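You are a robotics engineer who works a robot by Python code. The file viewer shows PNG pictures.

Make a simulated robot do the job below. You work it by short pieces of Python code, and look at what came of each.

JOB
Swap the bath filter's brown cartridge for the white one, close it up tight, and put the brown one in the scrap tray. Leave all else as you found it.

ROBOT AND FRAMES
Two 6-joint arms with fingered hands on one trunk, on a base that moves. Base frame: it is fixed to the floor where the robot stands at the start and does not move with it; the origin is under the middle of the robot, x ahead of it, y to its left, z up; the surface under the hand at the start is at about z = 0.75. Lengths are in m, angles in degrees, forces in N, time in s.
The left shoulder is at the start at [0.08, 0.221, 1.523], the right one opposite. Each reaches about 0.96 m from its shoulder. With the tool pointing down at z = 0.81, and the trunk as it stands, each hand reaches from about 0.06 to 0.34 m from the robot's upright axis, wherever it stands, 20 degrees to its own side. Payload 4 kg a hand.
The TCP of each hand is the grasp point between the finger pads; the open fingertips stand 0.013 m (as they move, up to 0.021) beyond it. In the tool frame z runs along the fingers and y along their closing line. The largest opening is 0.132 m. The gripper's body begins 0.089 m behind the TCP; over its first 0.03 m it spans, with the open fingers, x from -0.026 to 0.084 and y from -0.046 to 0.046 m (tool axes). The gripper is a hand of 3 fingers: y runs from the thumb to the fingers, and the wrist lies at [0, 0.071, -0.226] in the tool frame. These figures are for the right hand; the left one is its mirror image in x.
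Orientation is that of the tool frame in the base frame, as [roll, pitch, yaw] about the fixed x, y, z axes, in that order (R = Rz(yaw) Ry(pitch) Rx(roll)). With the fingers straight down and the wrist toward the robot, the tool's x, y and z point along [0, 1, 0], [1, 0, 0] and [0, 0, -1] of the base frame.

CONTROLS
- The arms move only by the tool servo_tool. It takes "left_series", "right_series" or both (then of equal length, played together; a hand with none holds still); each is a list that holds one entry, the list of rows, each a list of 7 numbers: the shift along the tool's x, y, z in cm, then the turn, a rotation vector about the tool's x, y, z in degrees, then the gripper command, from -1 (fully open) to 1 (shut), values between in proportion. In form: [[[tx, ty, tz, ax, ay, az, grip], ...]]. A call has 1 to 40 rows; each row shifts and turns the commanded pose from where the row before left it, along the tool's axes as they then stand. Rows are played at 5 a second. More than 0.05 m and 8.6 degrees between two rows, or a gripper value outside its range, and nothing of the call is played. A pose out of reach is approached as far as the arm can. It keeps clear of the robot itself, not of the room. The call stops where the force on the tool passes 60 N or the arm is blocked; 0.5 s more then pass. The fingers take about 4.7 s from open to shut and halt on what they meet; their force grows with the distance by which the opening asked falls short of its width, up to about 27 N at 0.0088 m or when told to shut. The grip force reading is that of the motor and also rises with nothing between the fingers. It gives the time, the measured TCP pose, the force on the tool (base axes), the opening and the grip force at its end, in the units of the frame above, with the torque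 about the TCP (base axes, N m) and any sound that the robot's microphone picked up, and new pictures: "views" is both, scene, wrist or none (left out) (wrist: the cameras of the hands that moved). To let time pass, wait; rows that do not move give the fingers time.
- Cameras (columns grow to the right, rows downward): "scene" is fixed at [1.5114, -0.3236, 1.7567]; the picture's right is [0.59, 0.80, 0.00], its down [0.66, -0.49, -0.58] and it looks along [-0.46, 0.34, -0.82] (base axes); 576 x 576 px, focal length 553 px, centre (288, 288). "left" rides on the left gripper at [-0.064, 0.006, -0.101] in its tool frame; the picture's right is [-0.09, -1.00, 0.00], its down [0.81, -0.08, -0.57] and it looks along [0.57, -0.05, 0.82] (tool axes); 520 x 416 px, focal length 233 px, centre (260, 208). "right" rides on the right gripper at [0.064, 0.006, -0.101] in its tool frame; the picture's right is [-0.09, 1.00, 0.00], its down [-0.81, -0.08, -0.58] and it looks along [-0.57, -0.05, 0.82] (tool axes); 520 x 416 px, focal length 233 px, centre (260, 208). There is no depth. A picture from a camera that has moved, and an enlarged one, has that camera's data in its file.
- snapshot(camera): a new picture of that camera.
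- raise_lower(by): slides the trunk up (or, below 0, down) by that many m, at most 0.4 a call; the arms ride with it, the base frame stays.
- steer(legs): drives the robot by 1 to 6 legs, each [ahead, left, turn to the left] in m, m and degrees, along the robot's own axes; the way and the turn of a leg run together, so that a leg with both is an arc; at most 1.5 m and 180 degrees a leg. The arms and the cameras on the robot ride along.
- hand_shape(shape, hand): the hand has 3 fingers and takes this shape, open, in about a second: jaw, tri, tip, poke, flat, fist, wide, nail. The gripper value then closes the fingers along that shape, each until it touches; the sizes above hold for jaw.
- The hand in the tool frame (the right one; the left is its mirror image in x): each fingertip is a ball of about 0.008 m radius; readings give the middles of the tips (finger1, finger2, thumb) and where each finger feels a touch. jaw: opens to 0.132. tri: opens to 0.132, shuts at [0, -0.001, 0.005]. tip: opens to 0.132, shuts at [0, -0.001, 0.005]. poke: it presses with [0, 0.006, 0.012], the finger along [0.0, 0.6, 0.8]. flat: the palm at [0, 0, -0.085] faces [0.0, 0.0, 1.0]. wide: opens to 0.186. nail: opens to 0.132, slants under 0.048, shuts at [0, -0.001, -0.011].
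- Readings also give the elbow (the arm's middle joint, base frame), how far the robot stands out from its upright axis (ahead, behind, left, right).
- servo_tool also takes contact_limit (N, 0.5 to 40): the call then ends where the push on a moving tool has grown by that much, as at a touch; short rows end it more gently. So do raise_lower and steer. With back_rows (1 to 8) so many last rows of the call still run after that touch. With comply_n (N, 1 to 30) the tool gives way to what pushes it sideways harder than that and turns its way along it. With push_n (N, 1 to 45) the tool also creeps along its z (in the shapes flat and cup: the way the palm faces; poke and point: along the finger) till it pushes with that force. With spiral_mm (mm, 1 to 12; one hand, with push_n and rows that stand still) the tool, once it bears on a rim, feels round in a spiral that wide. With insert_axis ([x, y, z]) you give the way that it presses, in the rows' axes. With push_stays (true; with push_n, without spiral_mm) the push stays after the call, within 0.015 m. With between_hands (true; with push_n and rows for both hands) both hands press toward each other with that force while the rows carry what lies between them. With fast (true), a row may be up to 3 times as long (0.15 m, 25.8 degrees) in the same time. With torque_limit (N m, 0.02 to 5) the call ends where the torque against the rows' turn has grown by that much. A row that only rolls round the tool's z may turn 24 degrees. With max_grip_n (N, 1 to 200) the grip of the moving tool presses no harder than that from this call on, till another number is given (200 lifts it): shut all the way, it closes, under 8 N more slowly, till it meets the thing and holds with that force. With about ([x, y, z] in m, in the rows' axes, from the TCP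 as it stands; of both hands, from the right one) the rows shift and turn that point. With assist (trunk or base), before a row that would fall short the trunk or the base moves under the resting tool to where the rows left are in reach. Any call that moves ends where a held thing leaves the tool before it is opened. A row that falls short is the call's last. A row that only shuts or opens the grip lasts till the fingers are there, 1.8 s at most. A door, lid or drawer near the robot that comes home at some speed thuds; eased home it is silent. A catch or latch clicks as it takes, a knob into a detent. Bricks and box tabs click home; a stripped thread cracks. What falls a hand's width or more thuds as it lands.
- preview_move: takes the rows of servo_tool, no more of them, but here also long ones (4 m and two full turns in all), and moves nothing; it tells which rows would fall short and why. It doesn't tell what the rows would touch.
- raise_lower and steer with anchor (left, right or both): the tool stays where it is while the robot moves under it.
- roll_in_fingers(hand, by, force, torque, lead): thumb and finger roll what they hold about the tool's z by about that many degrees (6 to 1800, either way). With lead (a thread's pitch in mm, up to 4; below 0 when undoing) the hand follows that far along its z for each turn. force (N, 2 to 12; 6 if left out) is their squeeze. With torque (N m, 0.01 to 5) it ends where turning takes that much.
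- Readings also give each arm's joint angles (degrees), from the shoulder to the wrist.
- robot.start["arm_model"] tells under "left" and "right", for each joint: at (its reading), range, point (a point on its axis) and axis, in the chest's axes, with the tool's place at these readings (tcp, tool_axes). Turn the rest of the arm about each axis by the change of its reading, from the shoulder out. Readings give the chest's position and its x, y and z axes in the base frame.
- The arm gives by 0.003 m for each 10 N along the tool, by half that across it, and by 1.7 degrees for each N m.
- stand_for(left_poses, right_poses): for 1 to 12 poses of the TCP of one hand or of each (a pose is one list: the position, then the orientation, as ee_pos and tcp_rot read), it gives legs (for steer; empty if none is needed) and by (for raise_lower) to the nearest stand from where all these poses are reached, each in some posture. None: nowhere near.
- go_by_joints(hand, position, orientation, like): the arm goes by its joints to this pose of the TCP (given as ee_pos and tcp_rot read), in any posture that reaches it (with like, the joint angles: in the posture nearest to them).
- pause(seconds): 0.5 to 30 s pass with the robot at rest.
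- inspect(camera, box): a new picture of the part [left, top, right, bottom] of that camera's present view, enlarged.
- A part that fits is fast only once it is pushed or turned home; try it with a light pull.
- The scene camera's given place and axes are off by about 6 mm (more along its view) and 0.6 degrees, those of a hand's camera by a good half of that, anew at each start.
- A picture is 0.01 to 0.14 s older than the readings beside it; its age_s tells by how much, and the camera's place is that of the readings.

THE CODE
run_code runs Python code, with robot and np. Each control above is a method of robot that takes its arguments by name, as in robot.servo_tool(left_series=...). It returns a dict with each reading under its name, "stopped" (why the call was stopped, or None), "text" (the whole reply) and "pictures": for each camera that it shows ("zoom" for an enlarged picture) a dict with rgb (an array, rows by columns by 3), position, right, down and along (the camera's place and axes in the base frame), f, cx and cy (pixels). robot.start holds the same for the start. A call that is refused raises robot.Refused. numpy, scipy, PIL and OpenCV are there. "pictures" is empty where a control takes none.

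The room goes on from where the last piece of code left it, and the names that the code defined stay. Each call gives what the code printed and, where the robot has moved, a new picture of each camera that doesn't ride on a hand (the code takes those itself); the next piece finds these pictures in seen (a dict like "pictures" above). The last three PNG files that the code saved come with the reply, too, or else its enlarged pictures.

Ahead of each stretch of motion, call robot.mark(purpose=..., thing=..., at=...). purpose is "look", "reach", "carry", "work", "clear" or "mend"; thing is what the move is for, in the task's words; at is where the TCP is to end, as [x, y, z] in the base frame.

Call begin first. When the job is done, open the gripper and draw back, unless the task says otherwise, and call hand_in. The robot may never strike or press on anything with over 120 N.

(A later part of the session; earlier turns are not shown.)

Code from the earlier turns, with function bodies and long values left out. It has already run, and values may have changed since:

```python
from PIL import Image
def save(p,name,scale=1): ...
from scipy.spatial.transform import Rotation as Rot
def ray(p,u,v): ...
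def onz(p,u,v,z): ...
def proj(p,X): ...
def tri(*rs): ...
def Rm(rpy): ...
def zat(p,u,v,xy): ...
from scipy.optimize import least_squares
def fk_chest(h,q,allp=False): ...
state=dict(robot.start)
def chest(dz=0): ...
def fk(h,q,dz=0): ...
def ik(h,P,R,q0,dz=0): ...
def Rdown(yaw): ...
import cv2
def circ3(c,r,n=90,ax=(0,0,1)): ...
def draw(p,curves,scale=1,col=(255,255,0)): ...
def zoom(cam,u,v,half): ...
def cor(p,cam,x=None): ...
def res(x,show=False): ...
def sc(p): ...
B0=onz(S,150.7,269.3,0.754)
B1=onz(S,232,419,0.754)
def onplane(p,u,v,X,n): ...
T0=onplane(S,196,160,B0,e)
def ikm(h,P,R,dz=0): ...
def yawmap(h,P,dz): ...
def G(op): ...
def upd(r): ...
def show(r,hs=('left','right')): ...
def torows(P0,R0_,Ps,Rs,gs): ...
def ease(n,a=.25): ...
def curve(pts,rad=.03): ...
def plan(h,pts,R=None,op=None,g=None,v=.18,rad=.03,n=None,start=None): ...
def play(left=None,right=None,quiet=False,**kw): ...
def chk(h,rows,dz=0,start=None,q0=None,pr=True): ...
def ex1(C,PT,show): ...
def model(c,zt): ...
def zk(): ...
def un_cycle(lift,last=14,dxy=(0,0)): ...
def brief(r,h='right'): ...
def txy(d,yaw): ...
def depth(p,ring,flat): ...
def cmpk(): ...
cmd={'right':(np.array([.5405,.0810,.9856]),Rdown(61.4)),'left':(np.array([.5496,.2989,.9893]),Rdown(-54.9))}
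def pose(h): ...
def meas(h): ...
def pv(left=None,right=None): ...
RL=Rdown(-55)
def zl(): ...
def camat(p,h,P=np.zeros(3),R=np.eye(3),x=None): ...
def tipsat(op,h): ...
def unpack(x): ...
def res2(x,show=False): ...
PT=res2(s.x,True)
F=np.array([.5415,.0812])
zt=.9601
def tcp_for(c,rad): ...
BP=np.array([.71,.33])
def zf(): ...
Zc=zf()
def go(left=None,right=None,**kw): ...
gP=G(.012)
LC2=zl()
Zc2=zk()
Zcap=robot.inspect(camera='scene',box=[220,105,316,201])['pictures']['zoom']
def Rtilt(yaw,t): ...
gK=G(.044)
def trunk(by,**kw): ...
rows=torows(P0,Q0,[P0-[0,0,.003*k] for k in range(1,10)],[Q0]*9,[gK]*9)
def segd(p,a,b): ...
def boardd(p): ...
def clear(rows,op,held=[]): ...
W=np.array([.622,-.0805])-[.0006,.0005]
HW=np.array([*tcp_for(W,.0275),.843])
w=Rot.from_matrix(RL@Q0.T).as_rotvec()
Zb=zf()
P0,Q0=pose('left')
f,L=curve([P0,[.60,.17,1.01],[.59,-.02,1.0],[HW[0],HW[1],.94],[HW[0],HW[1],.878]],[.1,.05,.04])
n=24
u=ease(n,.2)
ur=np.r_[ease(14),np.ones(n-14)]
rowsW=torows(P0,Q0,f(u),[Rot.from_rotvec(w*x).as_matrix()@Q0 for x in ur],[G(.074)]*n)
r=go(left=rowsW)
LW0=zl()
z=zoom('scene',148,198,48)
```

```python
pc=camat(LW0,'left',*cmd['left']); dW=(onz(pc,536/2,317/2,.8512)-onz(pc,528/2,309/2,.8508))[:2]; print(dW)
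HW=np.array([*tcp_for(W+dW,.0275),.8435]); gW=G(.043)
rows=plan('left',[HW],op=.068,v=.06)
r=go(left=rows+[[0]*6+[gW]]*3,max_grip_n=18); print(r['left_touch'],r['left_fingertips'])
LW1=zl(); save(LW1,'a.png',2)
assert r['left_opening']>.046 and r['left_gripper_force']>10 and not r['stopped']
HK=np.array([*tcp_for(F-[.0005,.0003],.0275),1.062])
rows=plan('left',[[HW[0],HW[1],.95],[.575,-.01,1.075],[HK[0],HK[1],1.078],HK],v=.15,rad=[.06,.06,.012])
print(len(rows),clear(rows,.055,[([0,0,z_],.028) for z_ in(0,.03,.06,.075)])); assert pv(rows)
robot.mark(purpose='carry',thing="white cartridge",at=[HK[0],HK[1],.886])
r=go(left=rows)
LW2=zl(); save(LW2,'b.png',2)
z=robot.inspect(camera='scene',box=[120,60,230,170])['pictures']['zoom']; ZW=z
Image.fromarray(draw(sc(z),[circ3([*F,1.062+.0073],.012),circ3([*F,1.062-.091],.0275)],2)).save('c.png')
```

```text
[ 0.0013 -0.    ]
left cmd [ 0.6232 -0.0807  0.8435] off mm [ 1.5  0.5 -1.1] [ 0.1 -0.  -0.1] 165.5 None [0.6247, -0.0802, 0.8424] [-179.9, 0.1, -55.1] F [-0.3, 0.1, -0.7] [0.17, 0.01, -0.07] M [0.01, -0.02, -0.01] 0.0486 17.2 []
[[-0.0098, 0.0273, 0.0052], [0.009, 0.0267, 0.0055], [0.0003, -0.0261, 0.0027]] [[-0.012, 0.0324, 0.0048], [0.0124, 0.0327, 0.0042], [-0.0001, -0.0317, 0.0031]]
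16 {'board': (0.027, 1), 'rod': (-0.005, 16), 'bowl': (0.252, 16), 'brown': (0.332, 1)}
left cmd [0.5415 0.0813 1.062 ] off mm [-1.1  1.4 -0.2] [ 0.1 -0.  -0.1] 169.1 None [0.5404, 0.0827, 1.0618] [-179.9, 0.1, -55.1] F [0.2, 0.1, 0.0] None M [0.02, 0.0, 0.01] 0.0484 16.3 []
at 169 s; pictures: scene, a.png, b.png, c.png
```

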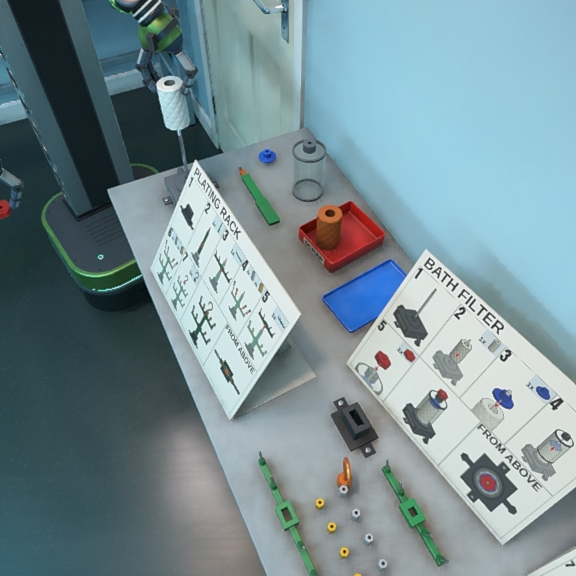

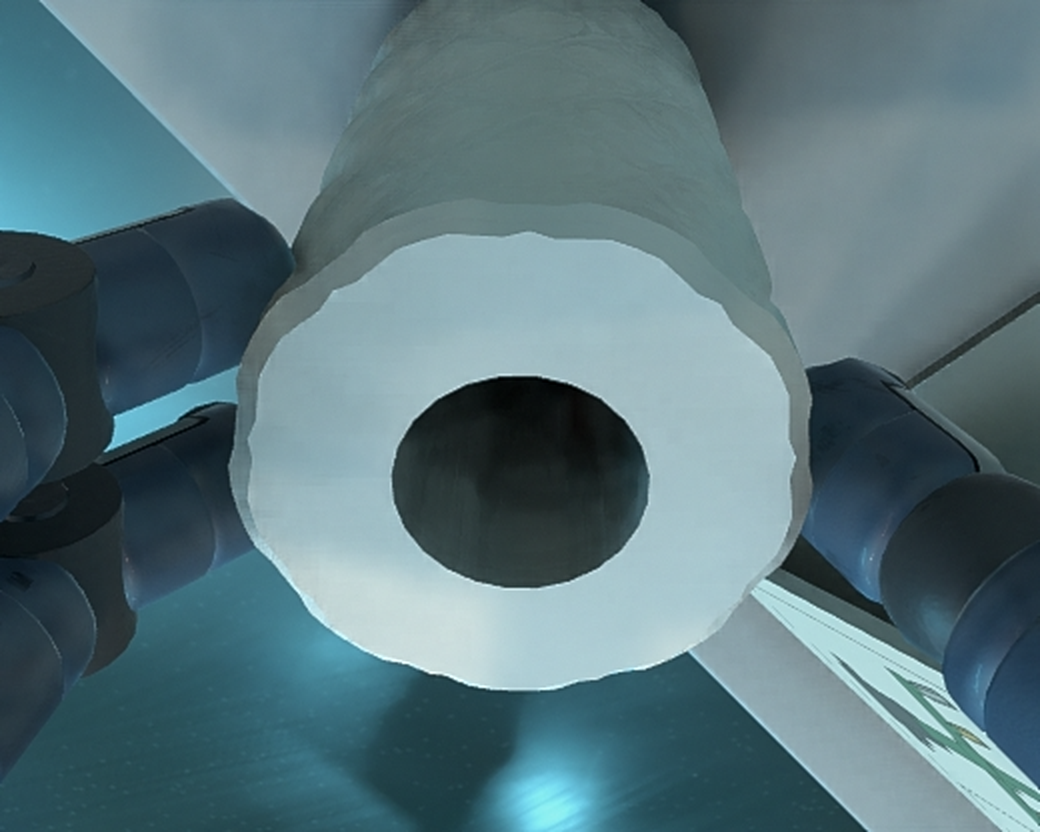

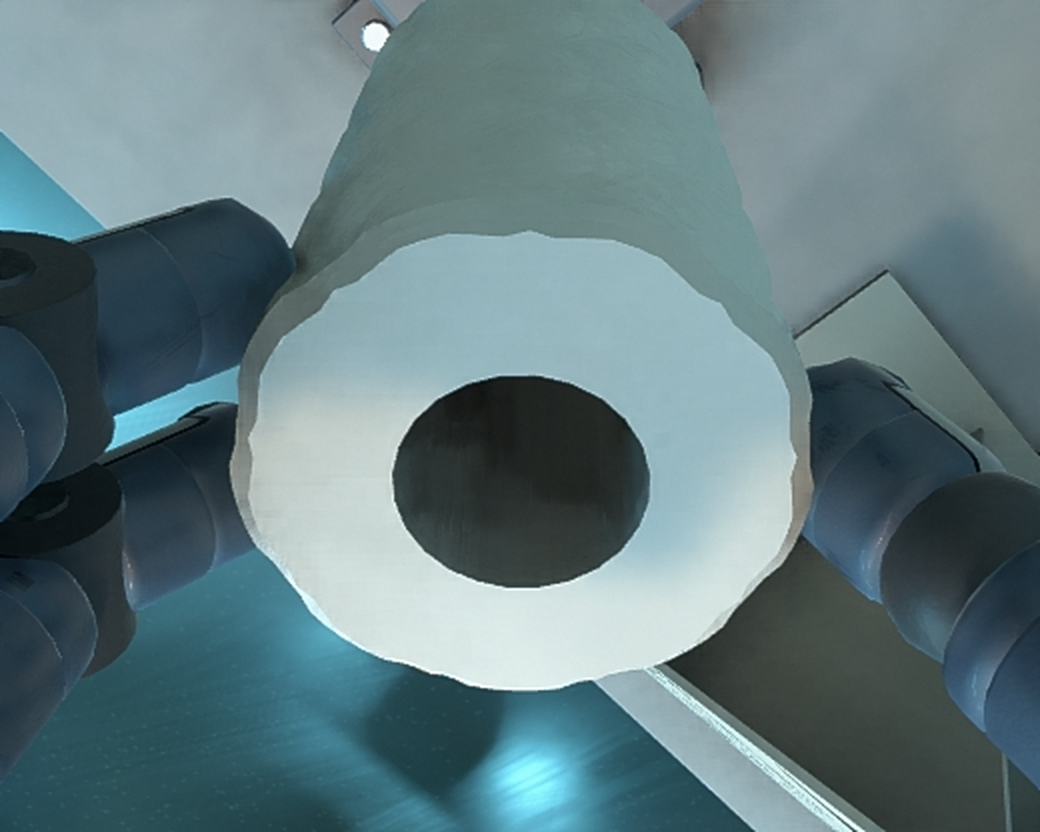

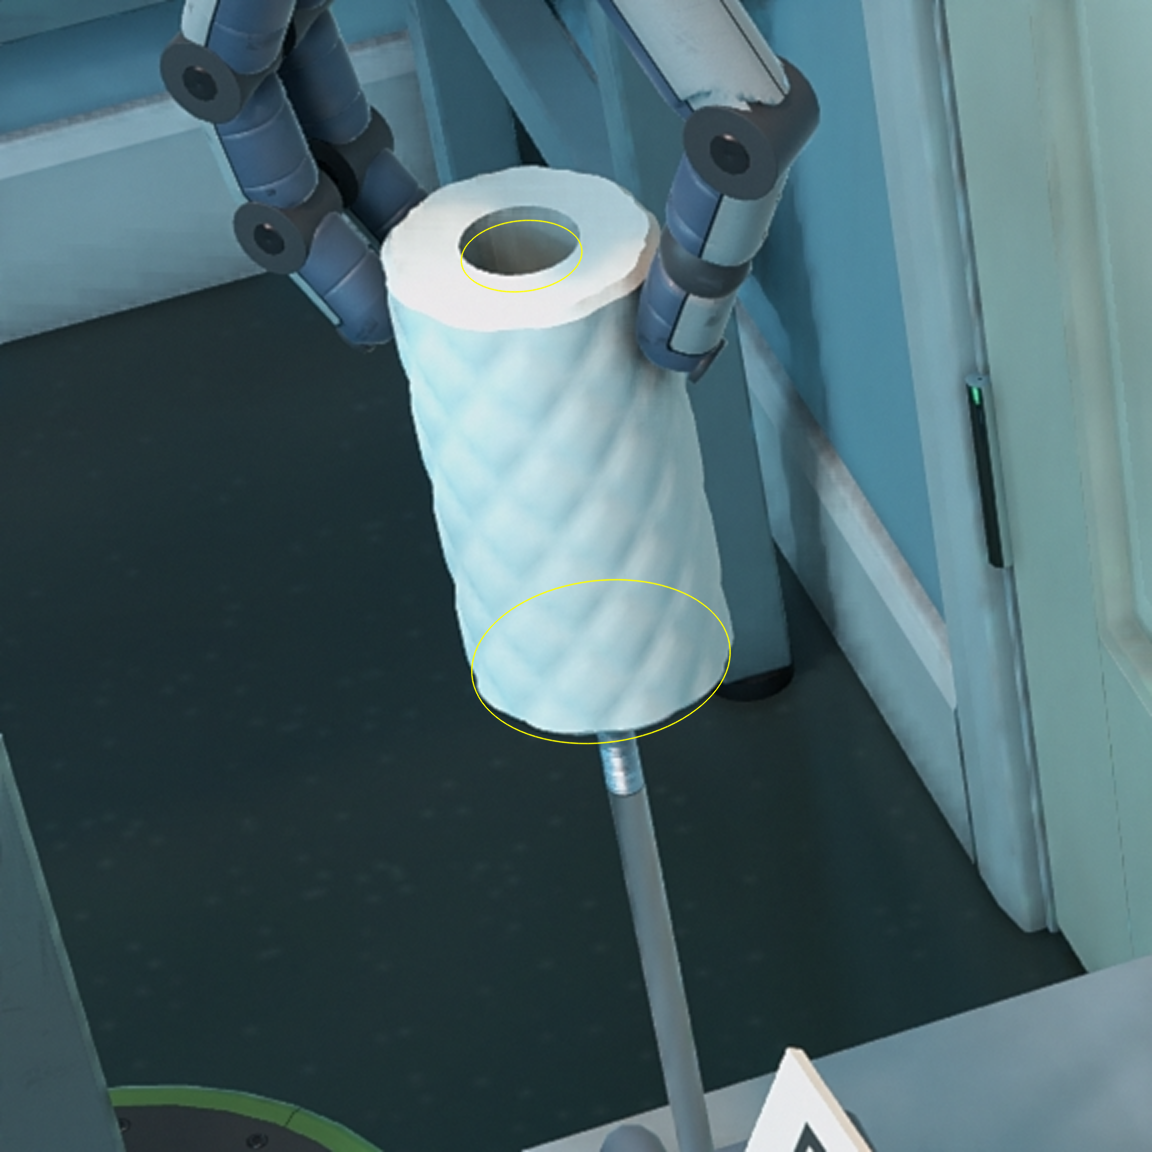

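```python
r=go(left=plan('left',[[HK[0],HK[1],.908]],v=.11))
LW3=zl(); pc=camat(LW3,'left',*cmd['left'])
Image.fromarray(draw(pc,[circ3([*F,.908+.0085],.012),circ3([*F,.908+.0085],.004),circ3([*F,zt-.023],.004),circ3([*F,.793],.034),PT['bo0']],2)).save('a.png')
z=zf(); Image.fromarray(draw(sc(z),[circ3([*F,.908+.0085],.012)],2)).save('b.png')
```

```text
left cmd [0.5415 0.0813 0.908 ] off mm [-0.4  2.6 -1.6] [ 0.1 -0.  -0.2] 171.5 None [0.5411, 0.0839, 0.9064] [-179.9, 0.1, -55.2] F [-0.6, 0.0, -0.5] None M [0.0, -0.04, -0.01] 0.0478 15.1 []
at 172 s; pictures: scene, a.png, b.png
```

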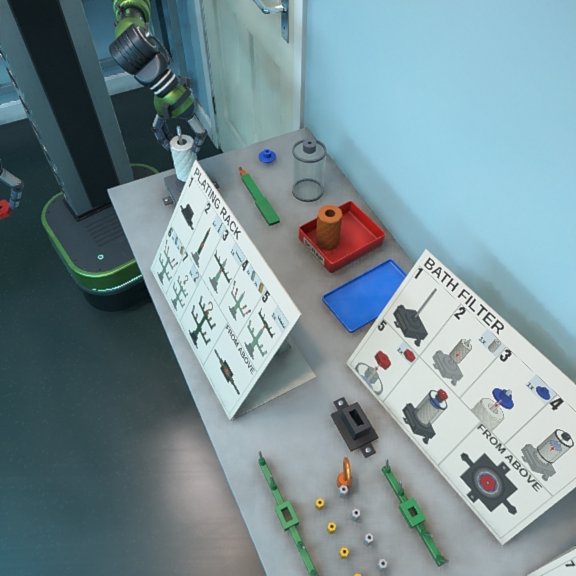

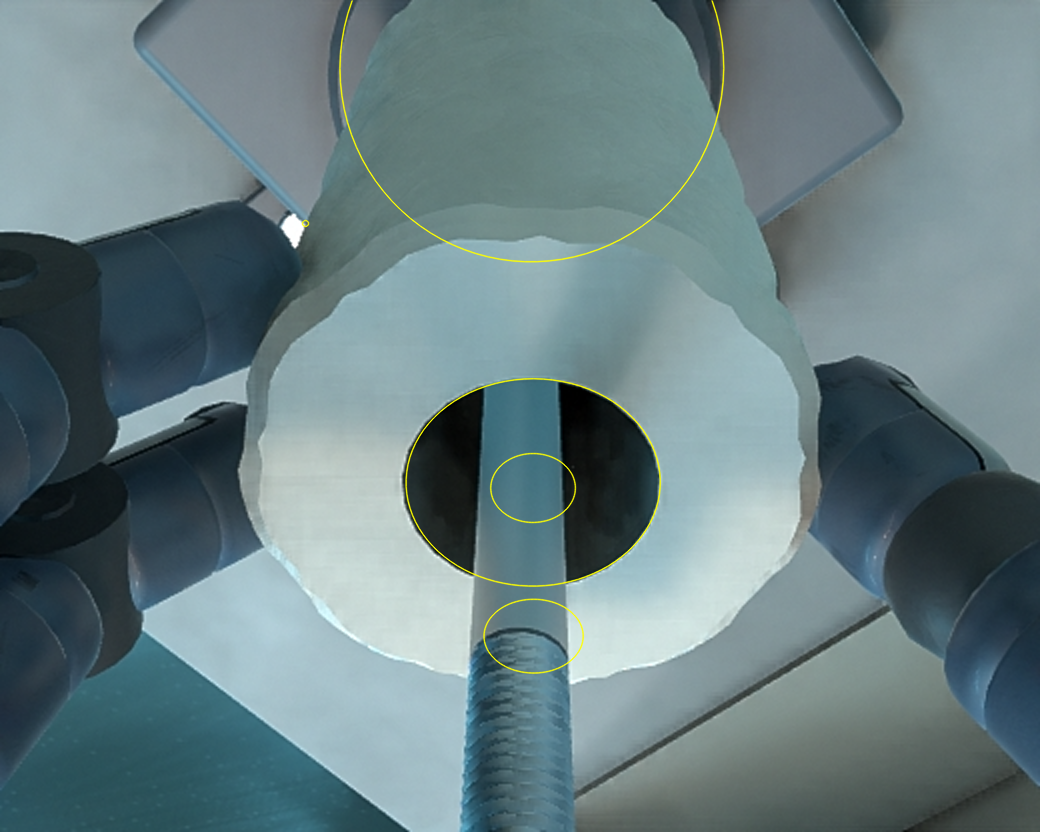

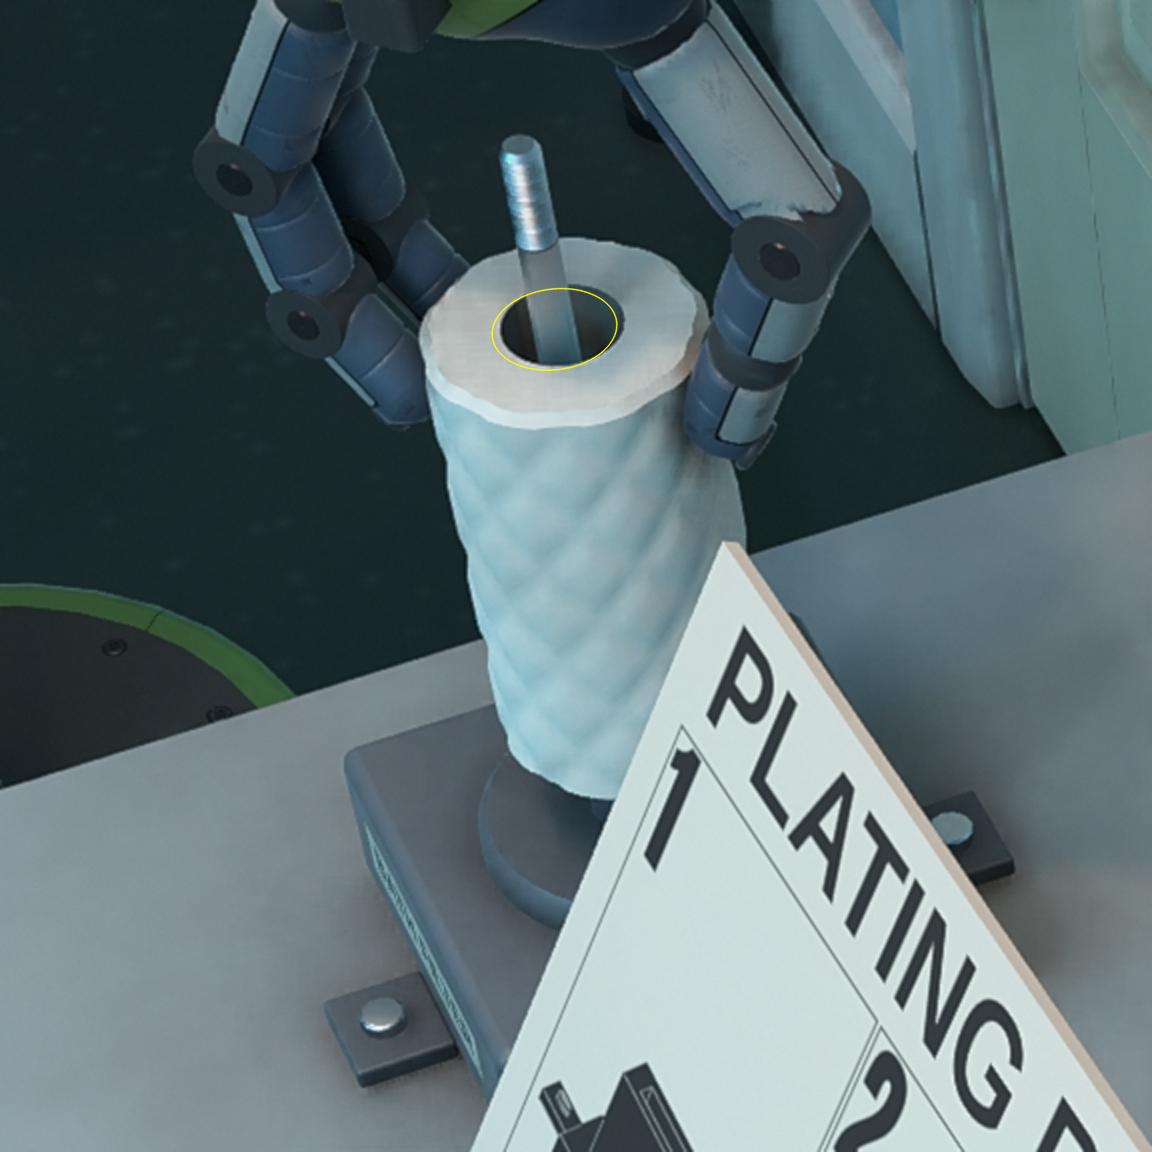

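```python
HK2=HK[:2]+[-.0001,-.0015]
P0,Q0=pose('left'); zs=[.904,.900,.896,.892,.889,.8865,.8845,.8825,.8805]
r=go(left=torows(P0,Q0,[np.array([*HK2,z_]) for z_ in zs],[RL]*len(zs),[gW]*len(zs)),contact_limit=6)
LW4=zl(); save(LW4,'a.png',2)
z=zf(); Image.fromarray(draw(sc(z),[circ3([*F,.8935],.012)],2)).save('b.png')
```

```text
left cmd [0.5414 0.0798 0.8857] off mm [ 0.8  2.3 -0.1] [ 0.1 -0.  -0.2] 174.1 stopped in row 9 (left hand): the force on the tool changed by as much as was asked; the commanded pose now lies on the row's line, as far along as the tool got [0.5422, 0.0821, 0.8856] [-179.9, 0.1, -55.2] F [0.2, -0.9, -0.4] None M [-0.01, 0.02, 0.0] 0.0482 14.8 ["stopped in row 9 (left hand): the force on the tool changed by as much as was asked; the commanded pose now lies on the row's line, as far along as the tool got"]
at 174 s; pictures: scene, a.png, b.png
```

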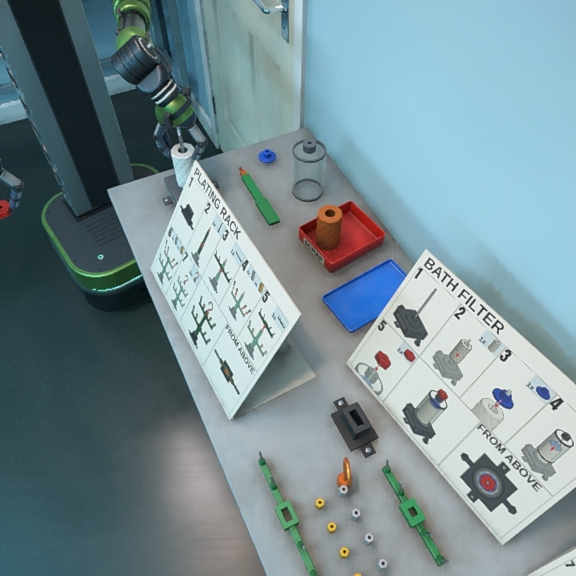

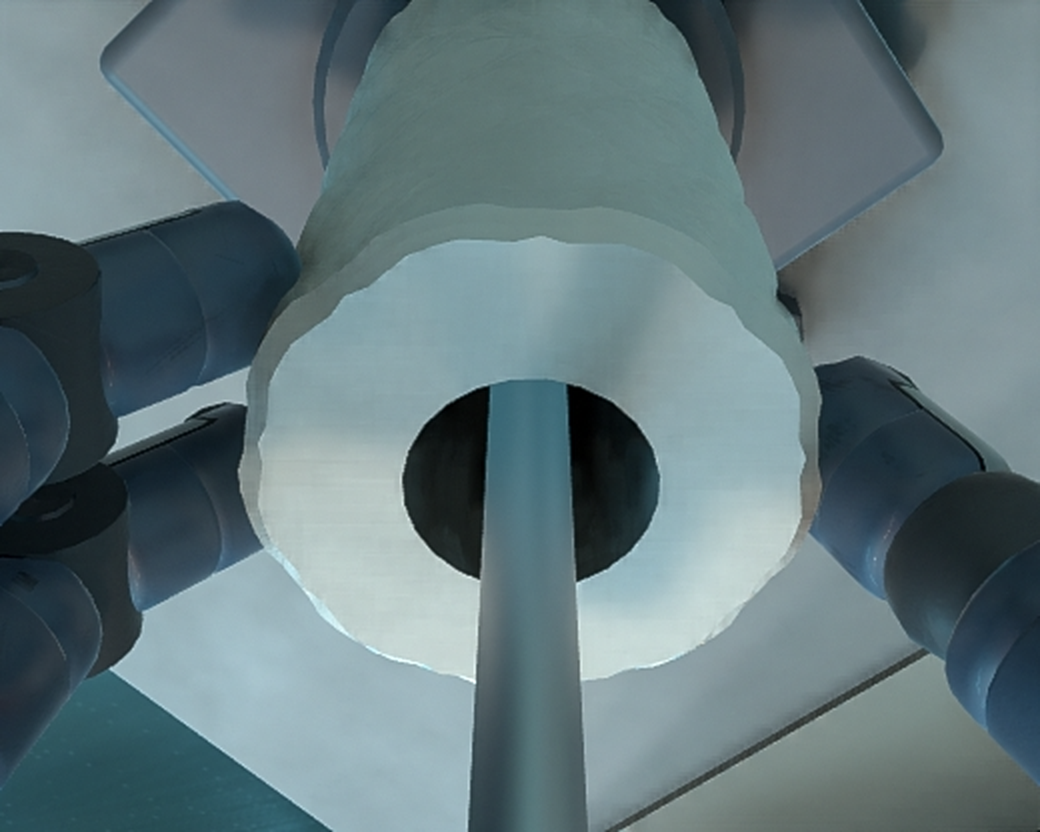

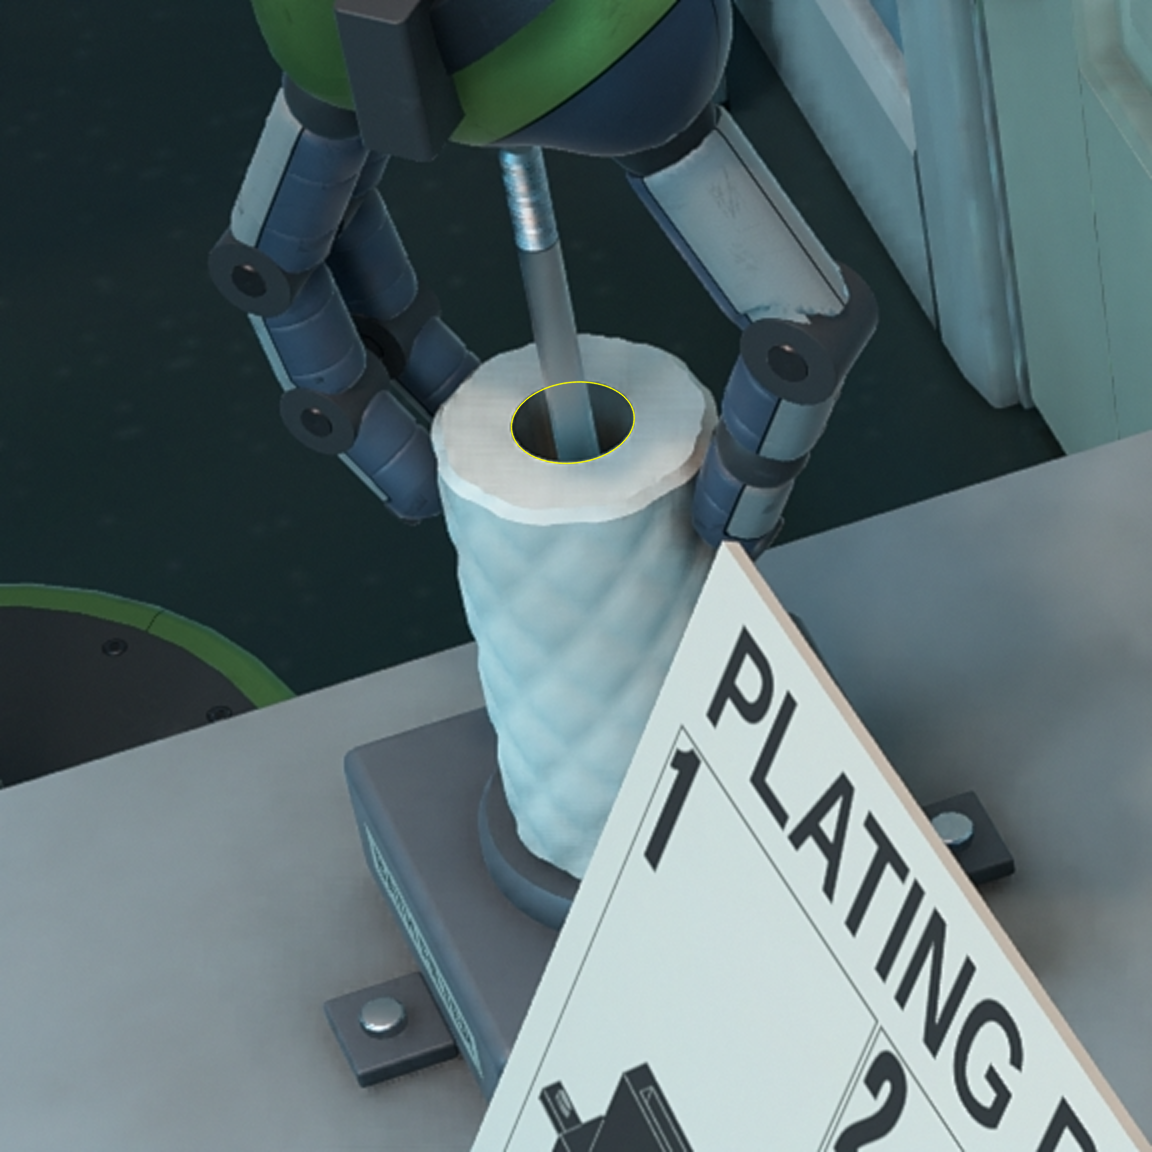

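```python
cmd['left']=(np.array([.5417,.0814,.8852]),RL)
capc=onz(sc(Zcap),566/2,558/2,.7756); print(capc)
HC2=np.array([.551,.316,.7752])
robot.mark(purpose='clear',thing="white cartridge",at=[.5417,.0814,.99])
r=go(left=[[0]*6+[G(.068)]])
rows=plan('left',[[.5417,.0814,1.0],[.547,.20,.99],[HC2[0],HC2[1],.87],HC2],op=.068,v=.18,rad=[.025,.06,.05])
for x in rows[5:]: x[6]=G(.038)
print(len(rows),clear(rows,.06)); assert pv(rows)
robot.mark(purpose='reach',thing="bath filter's blue cap",at=HC2.tolist())
r=go(left=rows)
LC4=zl(); save(LC4,'a.png',2); z=zf(); Image.fromarray(draw(sc(z),[circ3([*F,.8935],.012)],2)).save('b.png')
save(robot.inspect(camera='scene',box=[220,105,316,201])['pictures']['zoom'],'c.png',2)
```

```text
[0.5476 0.3156 0.7756]
left cmd [0.5417 0.0814 0.8852] off mm [-0.5 -0.4 -1.8] [ 0.1 -0.  -0.1] 175.2 None [0.5412, 0.081, 0.8834] [-179.9, 0.1, -55.1] F [-0.1, 0.1, 0.3] [0.24, -0.1, 0.47] M [-0.02, 0.0, 0.01] 0.0668 0.2 []
18 {'board': (0.135, 1), 'rod': (-0.003, 1), 'bowl': (0.06, 14), 'brown': (0.251, 15)}
left cmd [0.551  0.316  0.7752] off mm [ 0.3 -0.2 -1.3] [ 0.1 -0.  -0.2] 179.9 None [0.5513, 0.3158, 0.7739] [-179.9, 0.1, -55.2] F [-0.1, -0.5, 0.7] None M [0.02, -0.02, 0.02] 0.038 0.1 []
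at 180 s; pictures: scene, a.png, b.png, c.png
```

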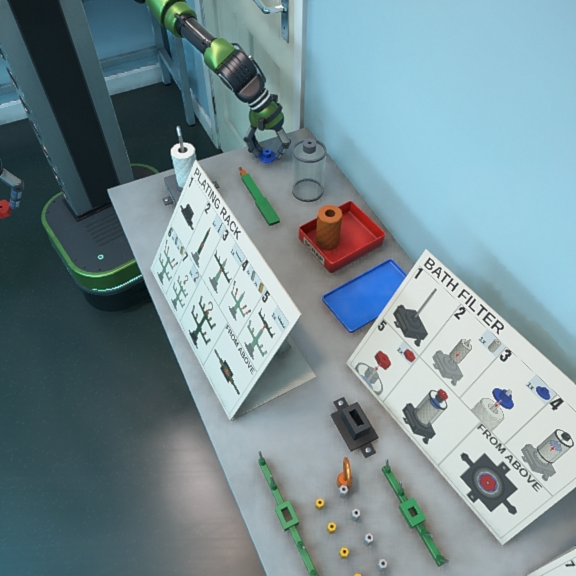

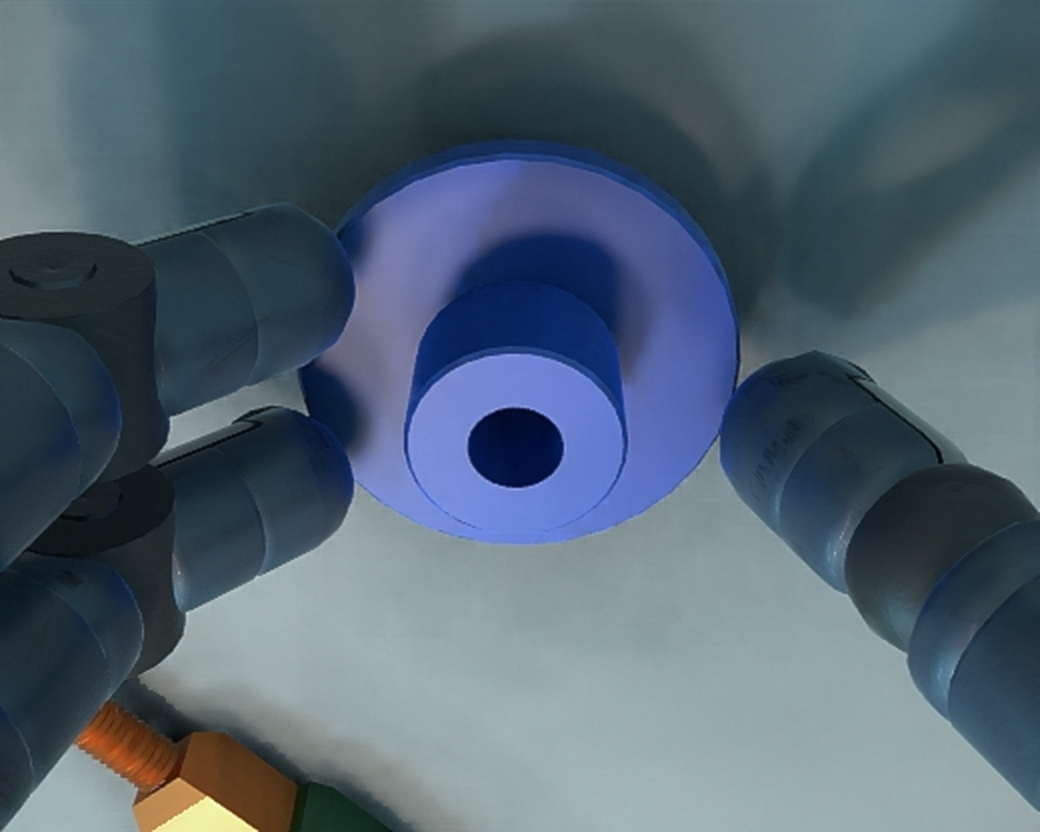

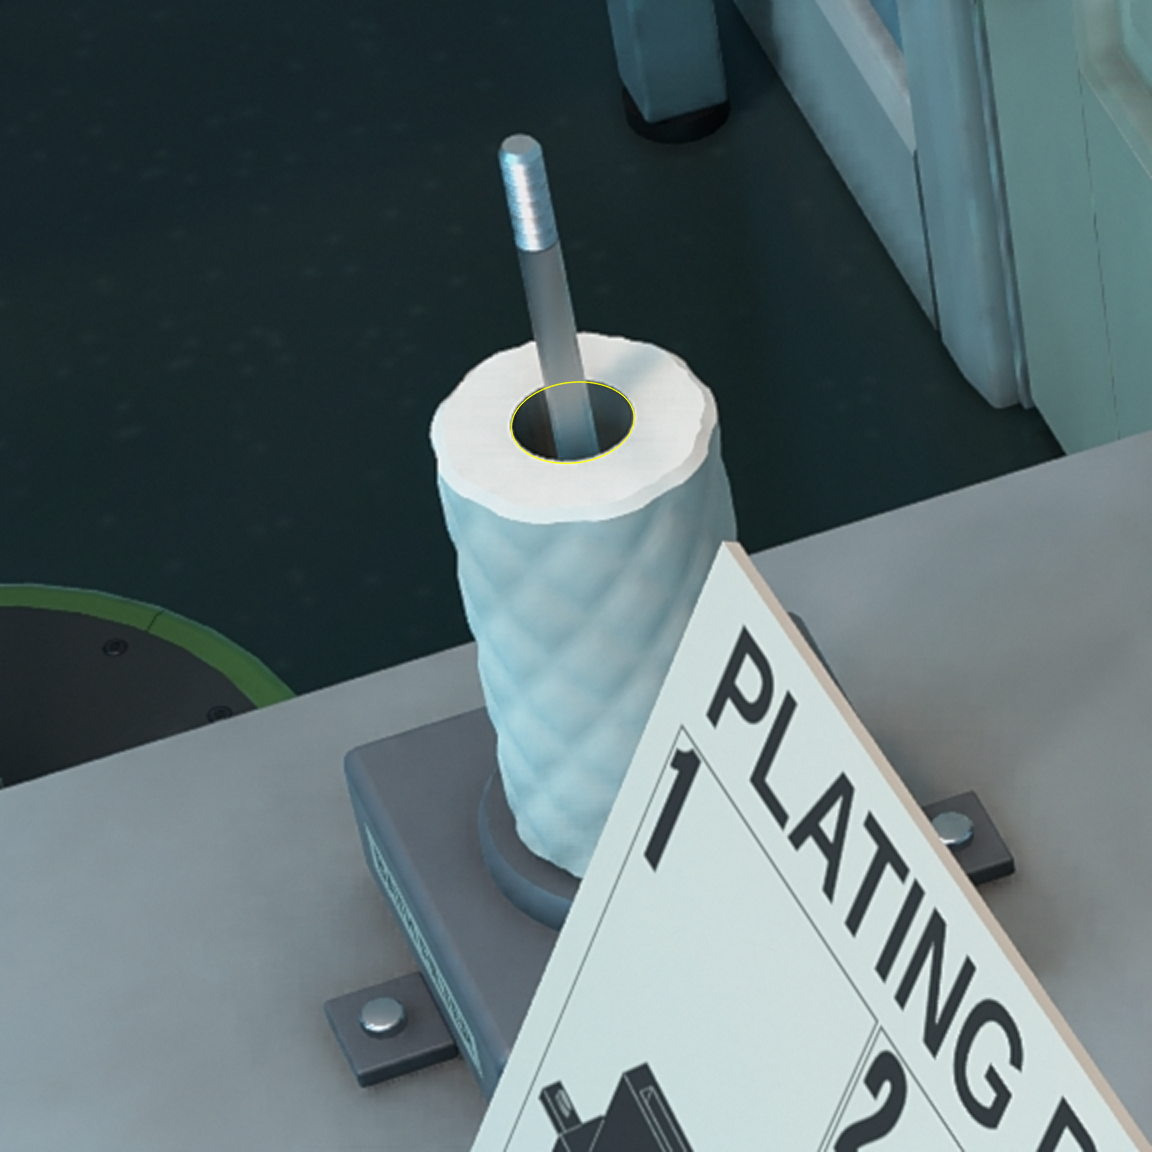

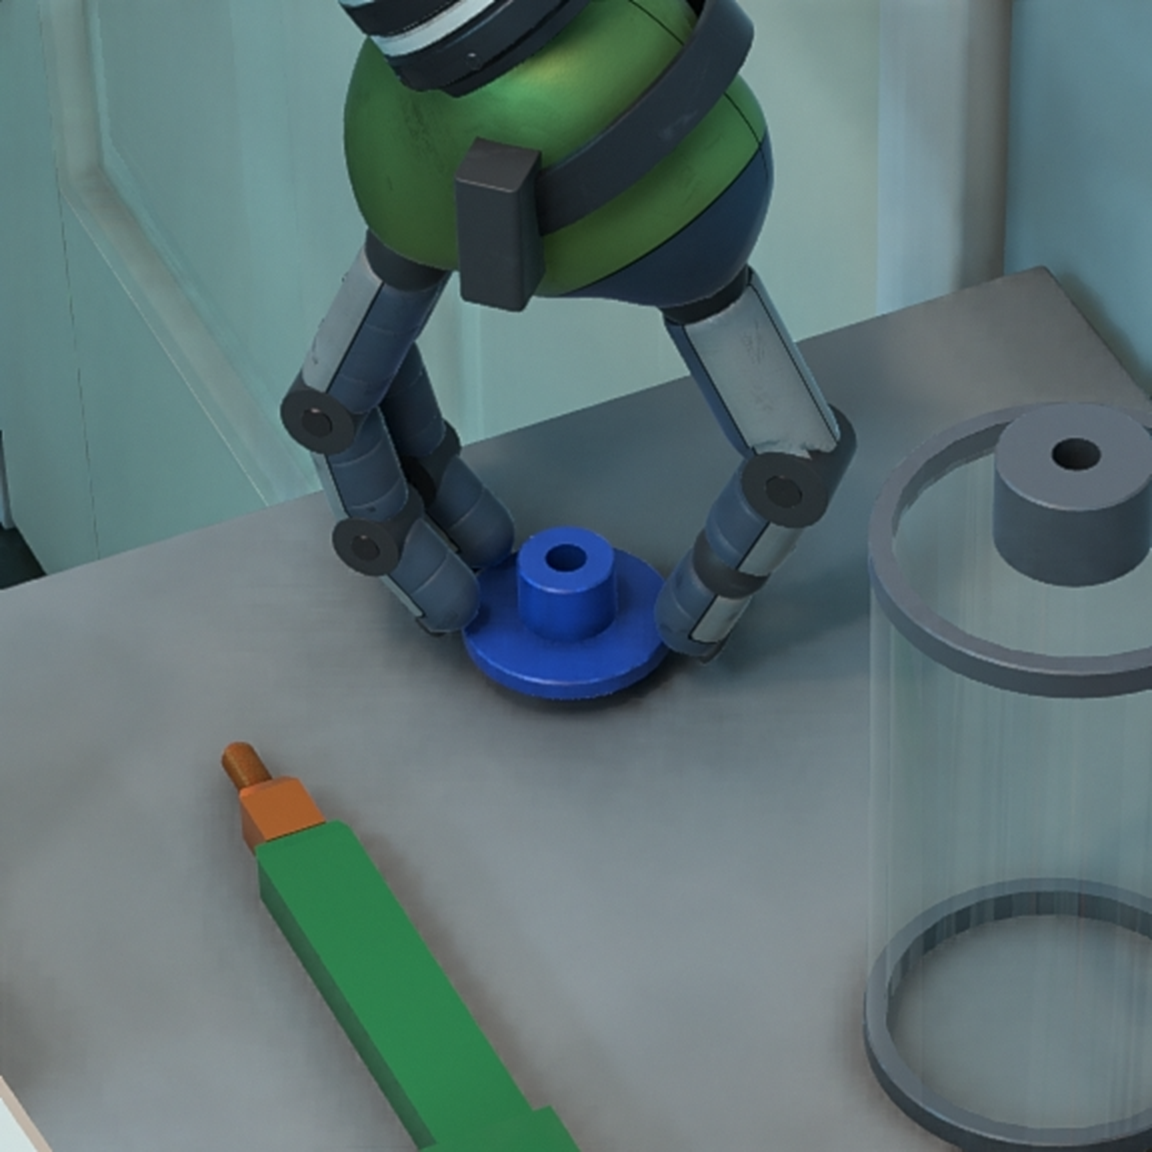

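```python
cmd['left']=(cmd['left'][0]-[0,0,.0013],RL)
r=go(left=[[0,-.04,-.06,0,0,0,gP]]+[[0]*6+[gP]]*3,max_grip_n=11); print(r['left_touch'],r['left_fingertips'])
assert r['left_opening']>.014 and r['left_gripper_force']>6
P0=cmd['left'][0]; HC3=np.array([.5437,.0825,.998])
rows=plan('left',[[P0[0],P0[1],.87],[.547,.19,1.005],HC3],v=.17,rad=[.05,.06]); assert pv(rows)
robot.mark(purpose='carry',thing="bath filter's blue cap",at=[.5437,.0825,.913])
r=go(left=rows)
LC5=zl(); save(LC5,'a.png',2); Zc5=zk(); save(Zc5,'b.png',2)
def shift(pa,pb,box,m=15):
    x0,y0,x1,y1=[v//2 for v in box]
    A=cv2.GaussianBlur(np.asarray(pa['rgb']).astype(np.float32),(0,0),.8);B=cv2.GaussianBlur(np.asarray(pb['rgb']).astype(np.float32),(0,0),.8)
    Bp=cv2.copyMakeBorder(B,m,m,m,m,cv2.BORDER_REPLICATE)
    c=cv2.matchTemplate(Bp[y0:y1+2*m,x0:x1+2*m],A[y0:y1,x0:x1],cv2.TM_CCOEFF_NORMED); c2=cv2.resize(c,None,fx=8,fy=8,interpolation=cv2.INTER_CUBIC)
    iy,ix=np.unravel_index(c2.argmax(),c2.shape); return np.array([((ix+.5)/8-.5-m)*2,((iy+.5)/8-.5-m)*2,c.max()])
print('hole in hand',shift(LC2,LC5,(440,380,580,500)),'bolt',shift(LC2,LC5,(300,60,356,130)),'plate corner',shift(LC2,LC5,(880,335,970,410)),'scene cap',shift(Zc2,Zc5,(470,295,570,380)),shift(Zc2,Zc5,(430,440,640,500)))
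```

```text
left cmd [0.5513 0.3162 0.7745] off mm [-0.2 -0.9 -1.1] [ 0.1 -0.  -0.1] 181.2 None [0.5511, 0.3153, 0.7734] [-179.9, 0.1, -55.1] F [-0.4, -0.4, -0.5] [-0.04, 0.12, 0.16] M [0.01, -0.03, -0.04] 0.0293 10.9 []
[[-0.0072, 0.0219, 0.0142], [0.0066, 0.0207, 0.0136], [-0.0035, -0.0249, 0.0137]] [[-0.0119, 0.0225, 0.0051], [0.0112, 0.0227, 0.0048], [-0.0001, -0.0222, 0.0042]]
left cmd [0.5437 0.0825 0.998 ] off mm [-0.9 -1.3 -0.5] [ 0.2 -0.1 -0.1] 184.6 None [0.5428, 0.0812, 0.9975] [-179.8, 0.1, -55.1] F [0.7, 0.0, 0.4] None M [-0.01, -0.03, -0.01] 0.0293 10.4 []
hole in hand [30.625  12.875   0.8631] bolt [ 5.125  -1.375   0.9781] plate corner [ 6.625  -3.375   0.9841] scene cap [ 8.625  -5.875   0.8919] [ 9.125  -6.125   0.9431]
at 185 s; pictures: scene, a.png, b.png
```

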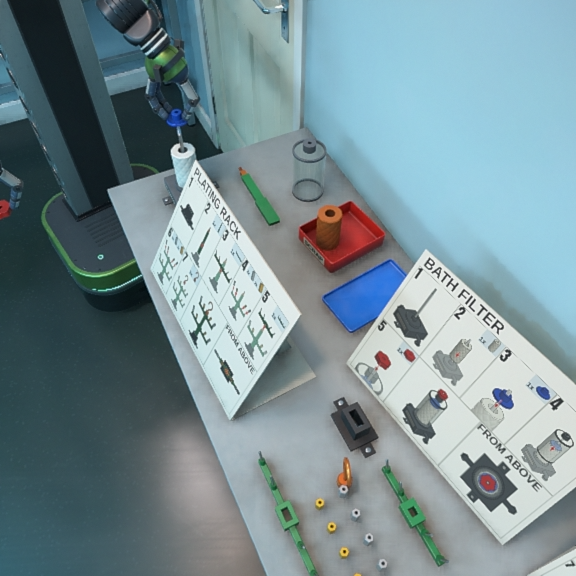

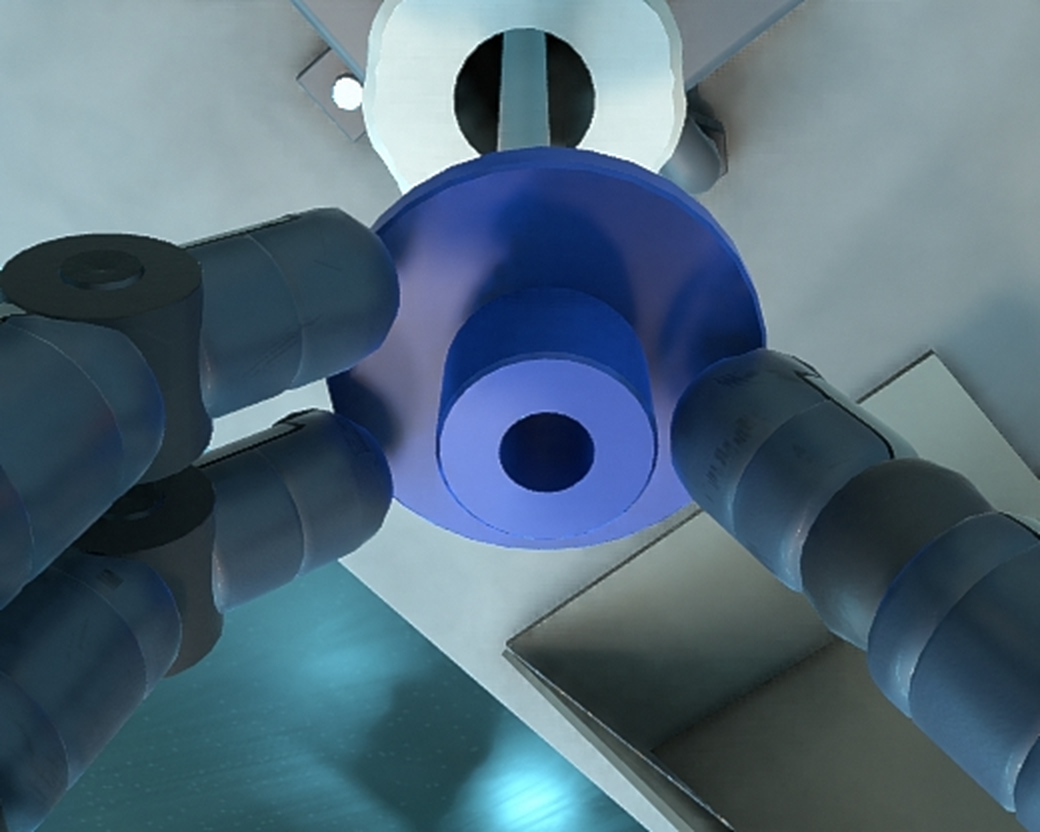

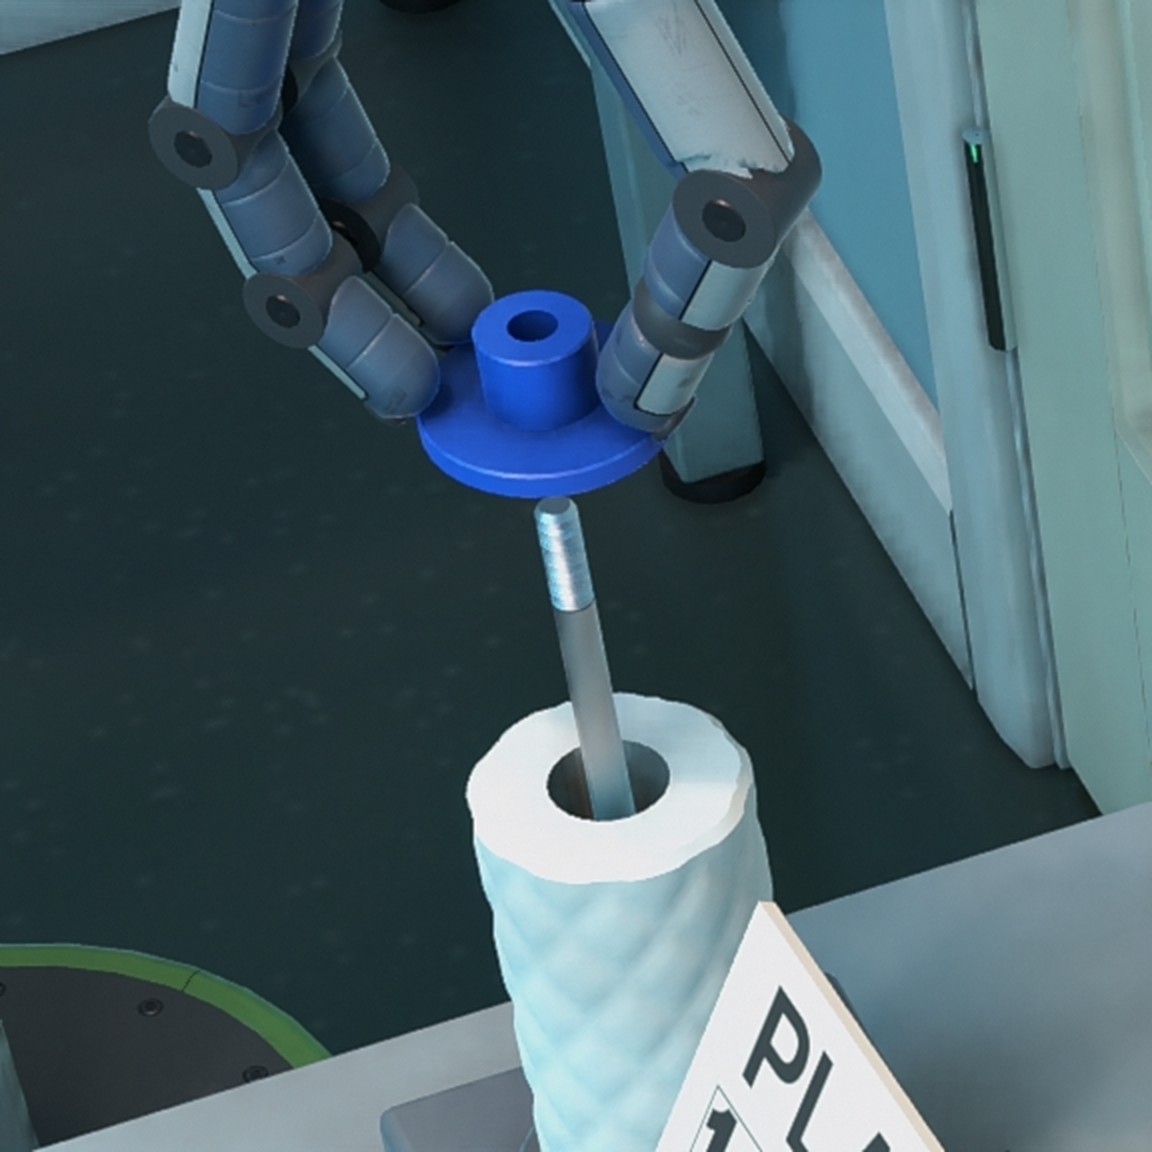

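```python
def circfit(pc,pts,z0,rad=None):
    Q=np.array([onz(pc,a/2,b/2,z0) for a,b in pts])[:,:2]
    s=least_squares(lambda x:np.linalg.norm(Q-x[:2],axis=1)-x[2],np.r_[Q.mean(0),.01]); return s.x
def edgepts(p,c,rx,ry,angs,win=.18):
    g_=cv2.GaussianBlur(np.asarray(p['rgb']).astype(np.float32),(0,0),.7); out=[]
    from scipy.ndimage import map_coordinates
    for a in np.radians(angs):
        t=np.linspace(1-win,1+win,81); us=c[0]+rx*np.cos(a)*t; vs=c[1]+ry*np.sin(a)*t
        pr=np.stack([map_coordinates(g_[...,k],[vs/2-.5,us/2-.5],order=3) for k in range(3)],-1); d=np.linalg.norm(np.gradient(pr,axis=0),axis=1); i=d.argmax(); out.append((us[i],vs[i]))
    return np.array(out)
def ecen(p,c,rx,ry,angs=range(0,360,12),win=.25):
    e=edgepts(p,c,rx,ry,list(angs),win); el=cv2.fitEllipse(e.astype(np.float32)); return np.array(el[0]),el[1],e
for nm,lp,sp,hc,sc_,cc in(('old',LC2,Zc2,(508,439),(522,331),(515,103)),('new',LC5,Zc5,(547,452),(532,325),(524,99))):
    h_,hs,_=ecen(lp,hc,47,39); s_,ss,_=ecen(sp,sc_,25,15)
    e=edgepts(lp,cc,70,70,[150,165,180,195,210,225,240,300,315,330,345,0,15,30])
    P=np.array([.5437,.0825,.998]); cf=circfit(camat(lp,'left',P,RL),e,.8935); P[:2]+=F-cf[:2]
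    X,er=tri(ray(camat(lp,'left',P,RL),*(h_/2)),ray(sc(sp),*(s_/2)))
    print(nm,h_,hs,s_,'cart r',cf[2],'hand',P,'cap-rod mm',(X[:2]-F)*1000,'z',X[2],np.array(er)*1000)
```

```text
old [508.0341 439.6952] (78.74060821533203, 93.96756744384766) [522.8155 332.1834] cart r 0.012026891293824261 hand [0.5435 0.0833 0.998 ] cap-rod mm [-0.1486  0.5992] z 0.9984488094012564 [0.0719 0.0719]
new [546.9392 452.4053] (79.76325988769531, 95.26488494873047) [532.5502 325.9725] cart r 0.011999611165407612 hand [0.5428 0.0818 0.998 ] cap-rod mm [2.1314 1.6345] z 1.0007352631740762 [0.0491 0.0491]
at 185 s; pictures: none, as the robot has not moved
```

```python
HC4=HC3[:2]+[-.0025,-.00165]
P0,Q0=pose('left'); zs=[.995,.991,.987,.984,.982,.980,.977,.973,.968]
r=go(left=torows(P0,Q0,[np.array([*HC4,z_]) for z_ in zs],[RL]*len(zs),[gP]*len(zs)),contact_limit=2.5); print(r.get('left_touch'))
if not r['stopped']:
    P0,Q0=pose('left'); zs=list(np.arange(.963,.9175,-.005))+[.915,.9125,.9105,.9085,.907]
    r=go(left=torows(P0,Q0,[np.array([*HC4,z_]) for z_ in zs],[RL]*len(zs),[gP]*len(zs)),contact_limit=4); print(r.get('left_touch'))
LC6=zl(); save(LC6,'a.png',2); Zc6=zf(); save(Zc6,'b.png',2); print(shift(Zc,Zc6,(500,340,620,430)))
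```

```text
left cmd [0.5412 0.0809 0.968 ] off mm [-2.1 -1.8 -0.2] [ 0.1 -0.  -0.2] 186.9 None [0.5391, 0.0791, 0.9678] [-179.9, 0.1, -55.2] F [-0.4, -0.3, -0.3] None M [0.0, -0.03, 0.02] 0.0293 11.4 []
[[-0.0064, 0.0214, 0.0147], [0.0069, 0.0208, 0.0143], [-0.0036, -0.0236, 0.0138]]
left cmd [0.5412 0.0809 0.9105] off mm [-0.7 -1.4 -0.1] [ 0.2  0.  -0.1] 190.4 stopped in row 15 (left hand): the force on the tool changed by as much as was asked; the commanded pose now lies on the row's line, as far along as the tool got [0.5405, 0.0795, 0.9104] [-179.9, 0.2, -55.1] F [-0.2, 0.1, -0.5] None M [0.01, 0.03, 0.01] 0.0297 10.3 ["stopped in row 15 (left hand): the force on the tool changed by as much as was asked; the commanded pose now lies on the row's line, as far along as the tool got"]
[[-0.0068, 0.0208, 0.0138], [0.0075, 0.0212, 0.0142], [-0.0045, -0.0237, 0.0141]]
[0.625  3.375  0.8266]
at 190 s; pictures: scene, a.png, b.png
```

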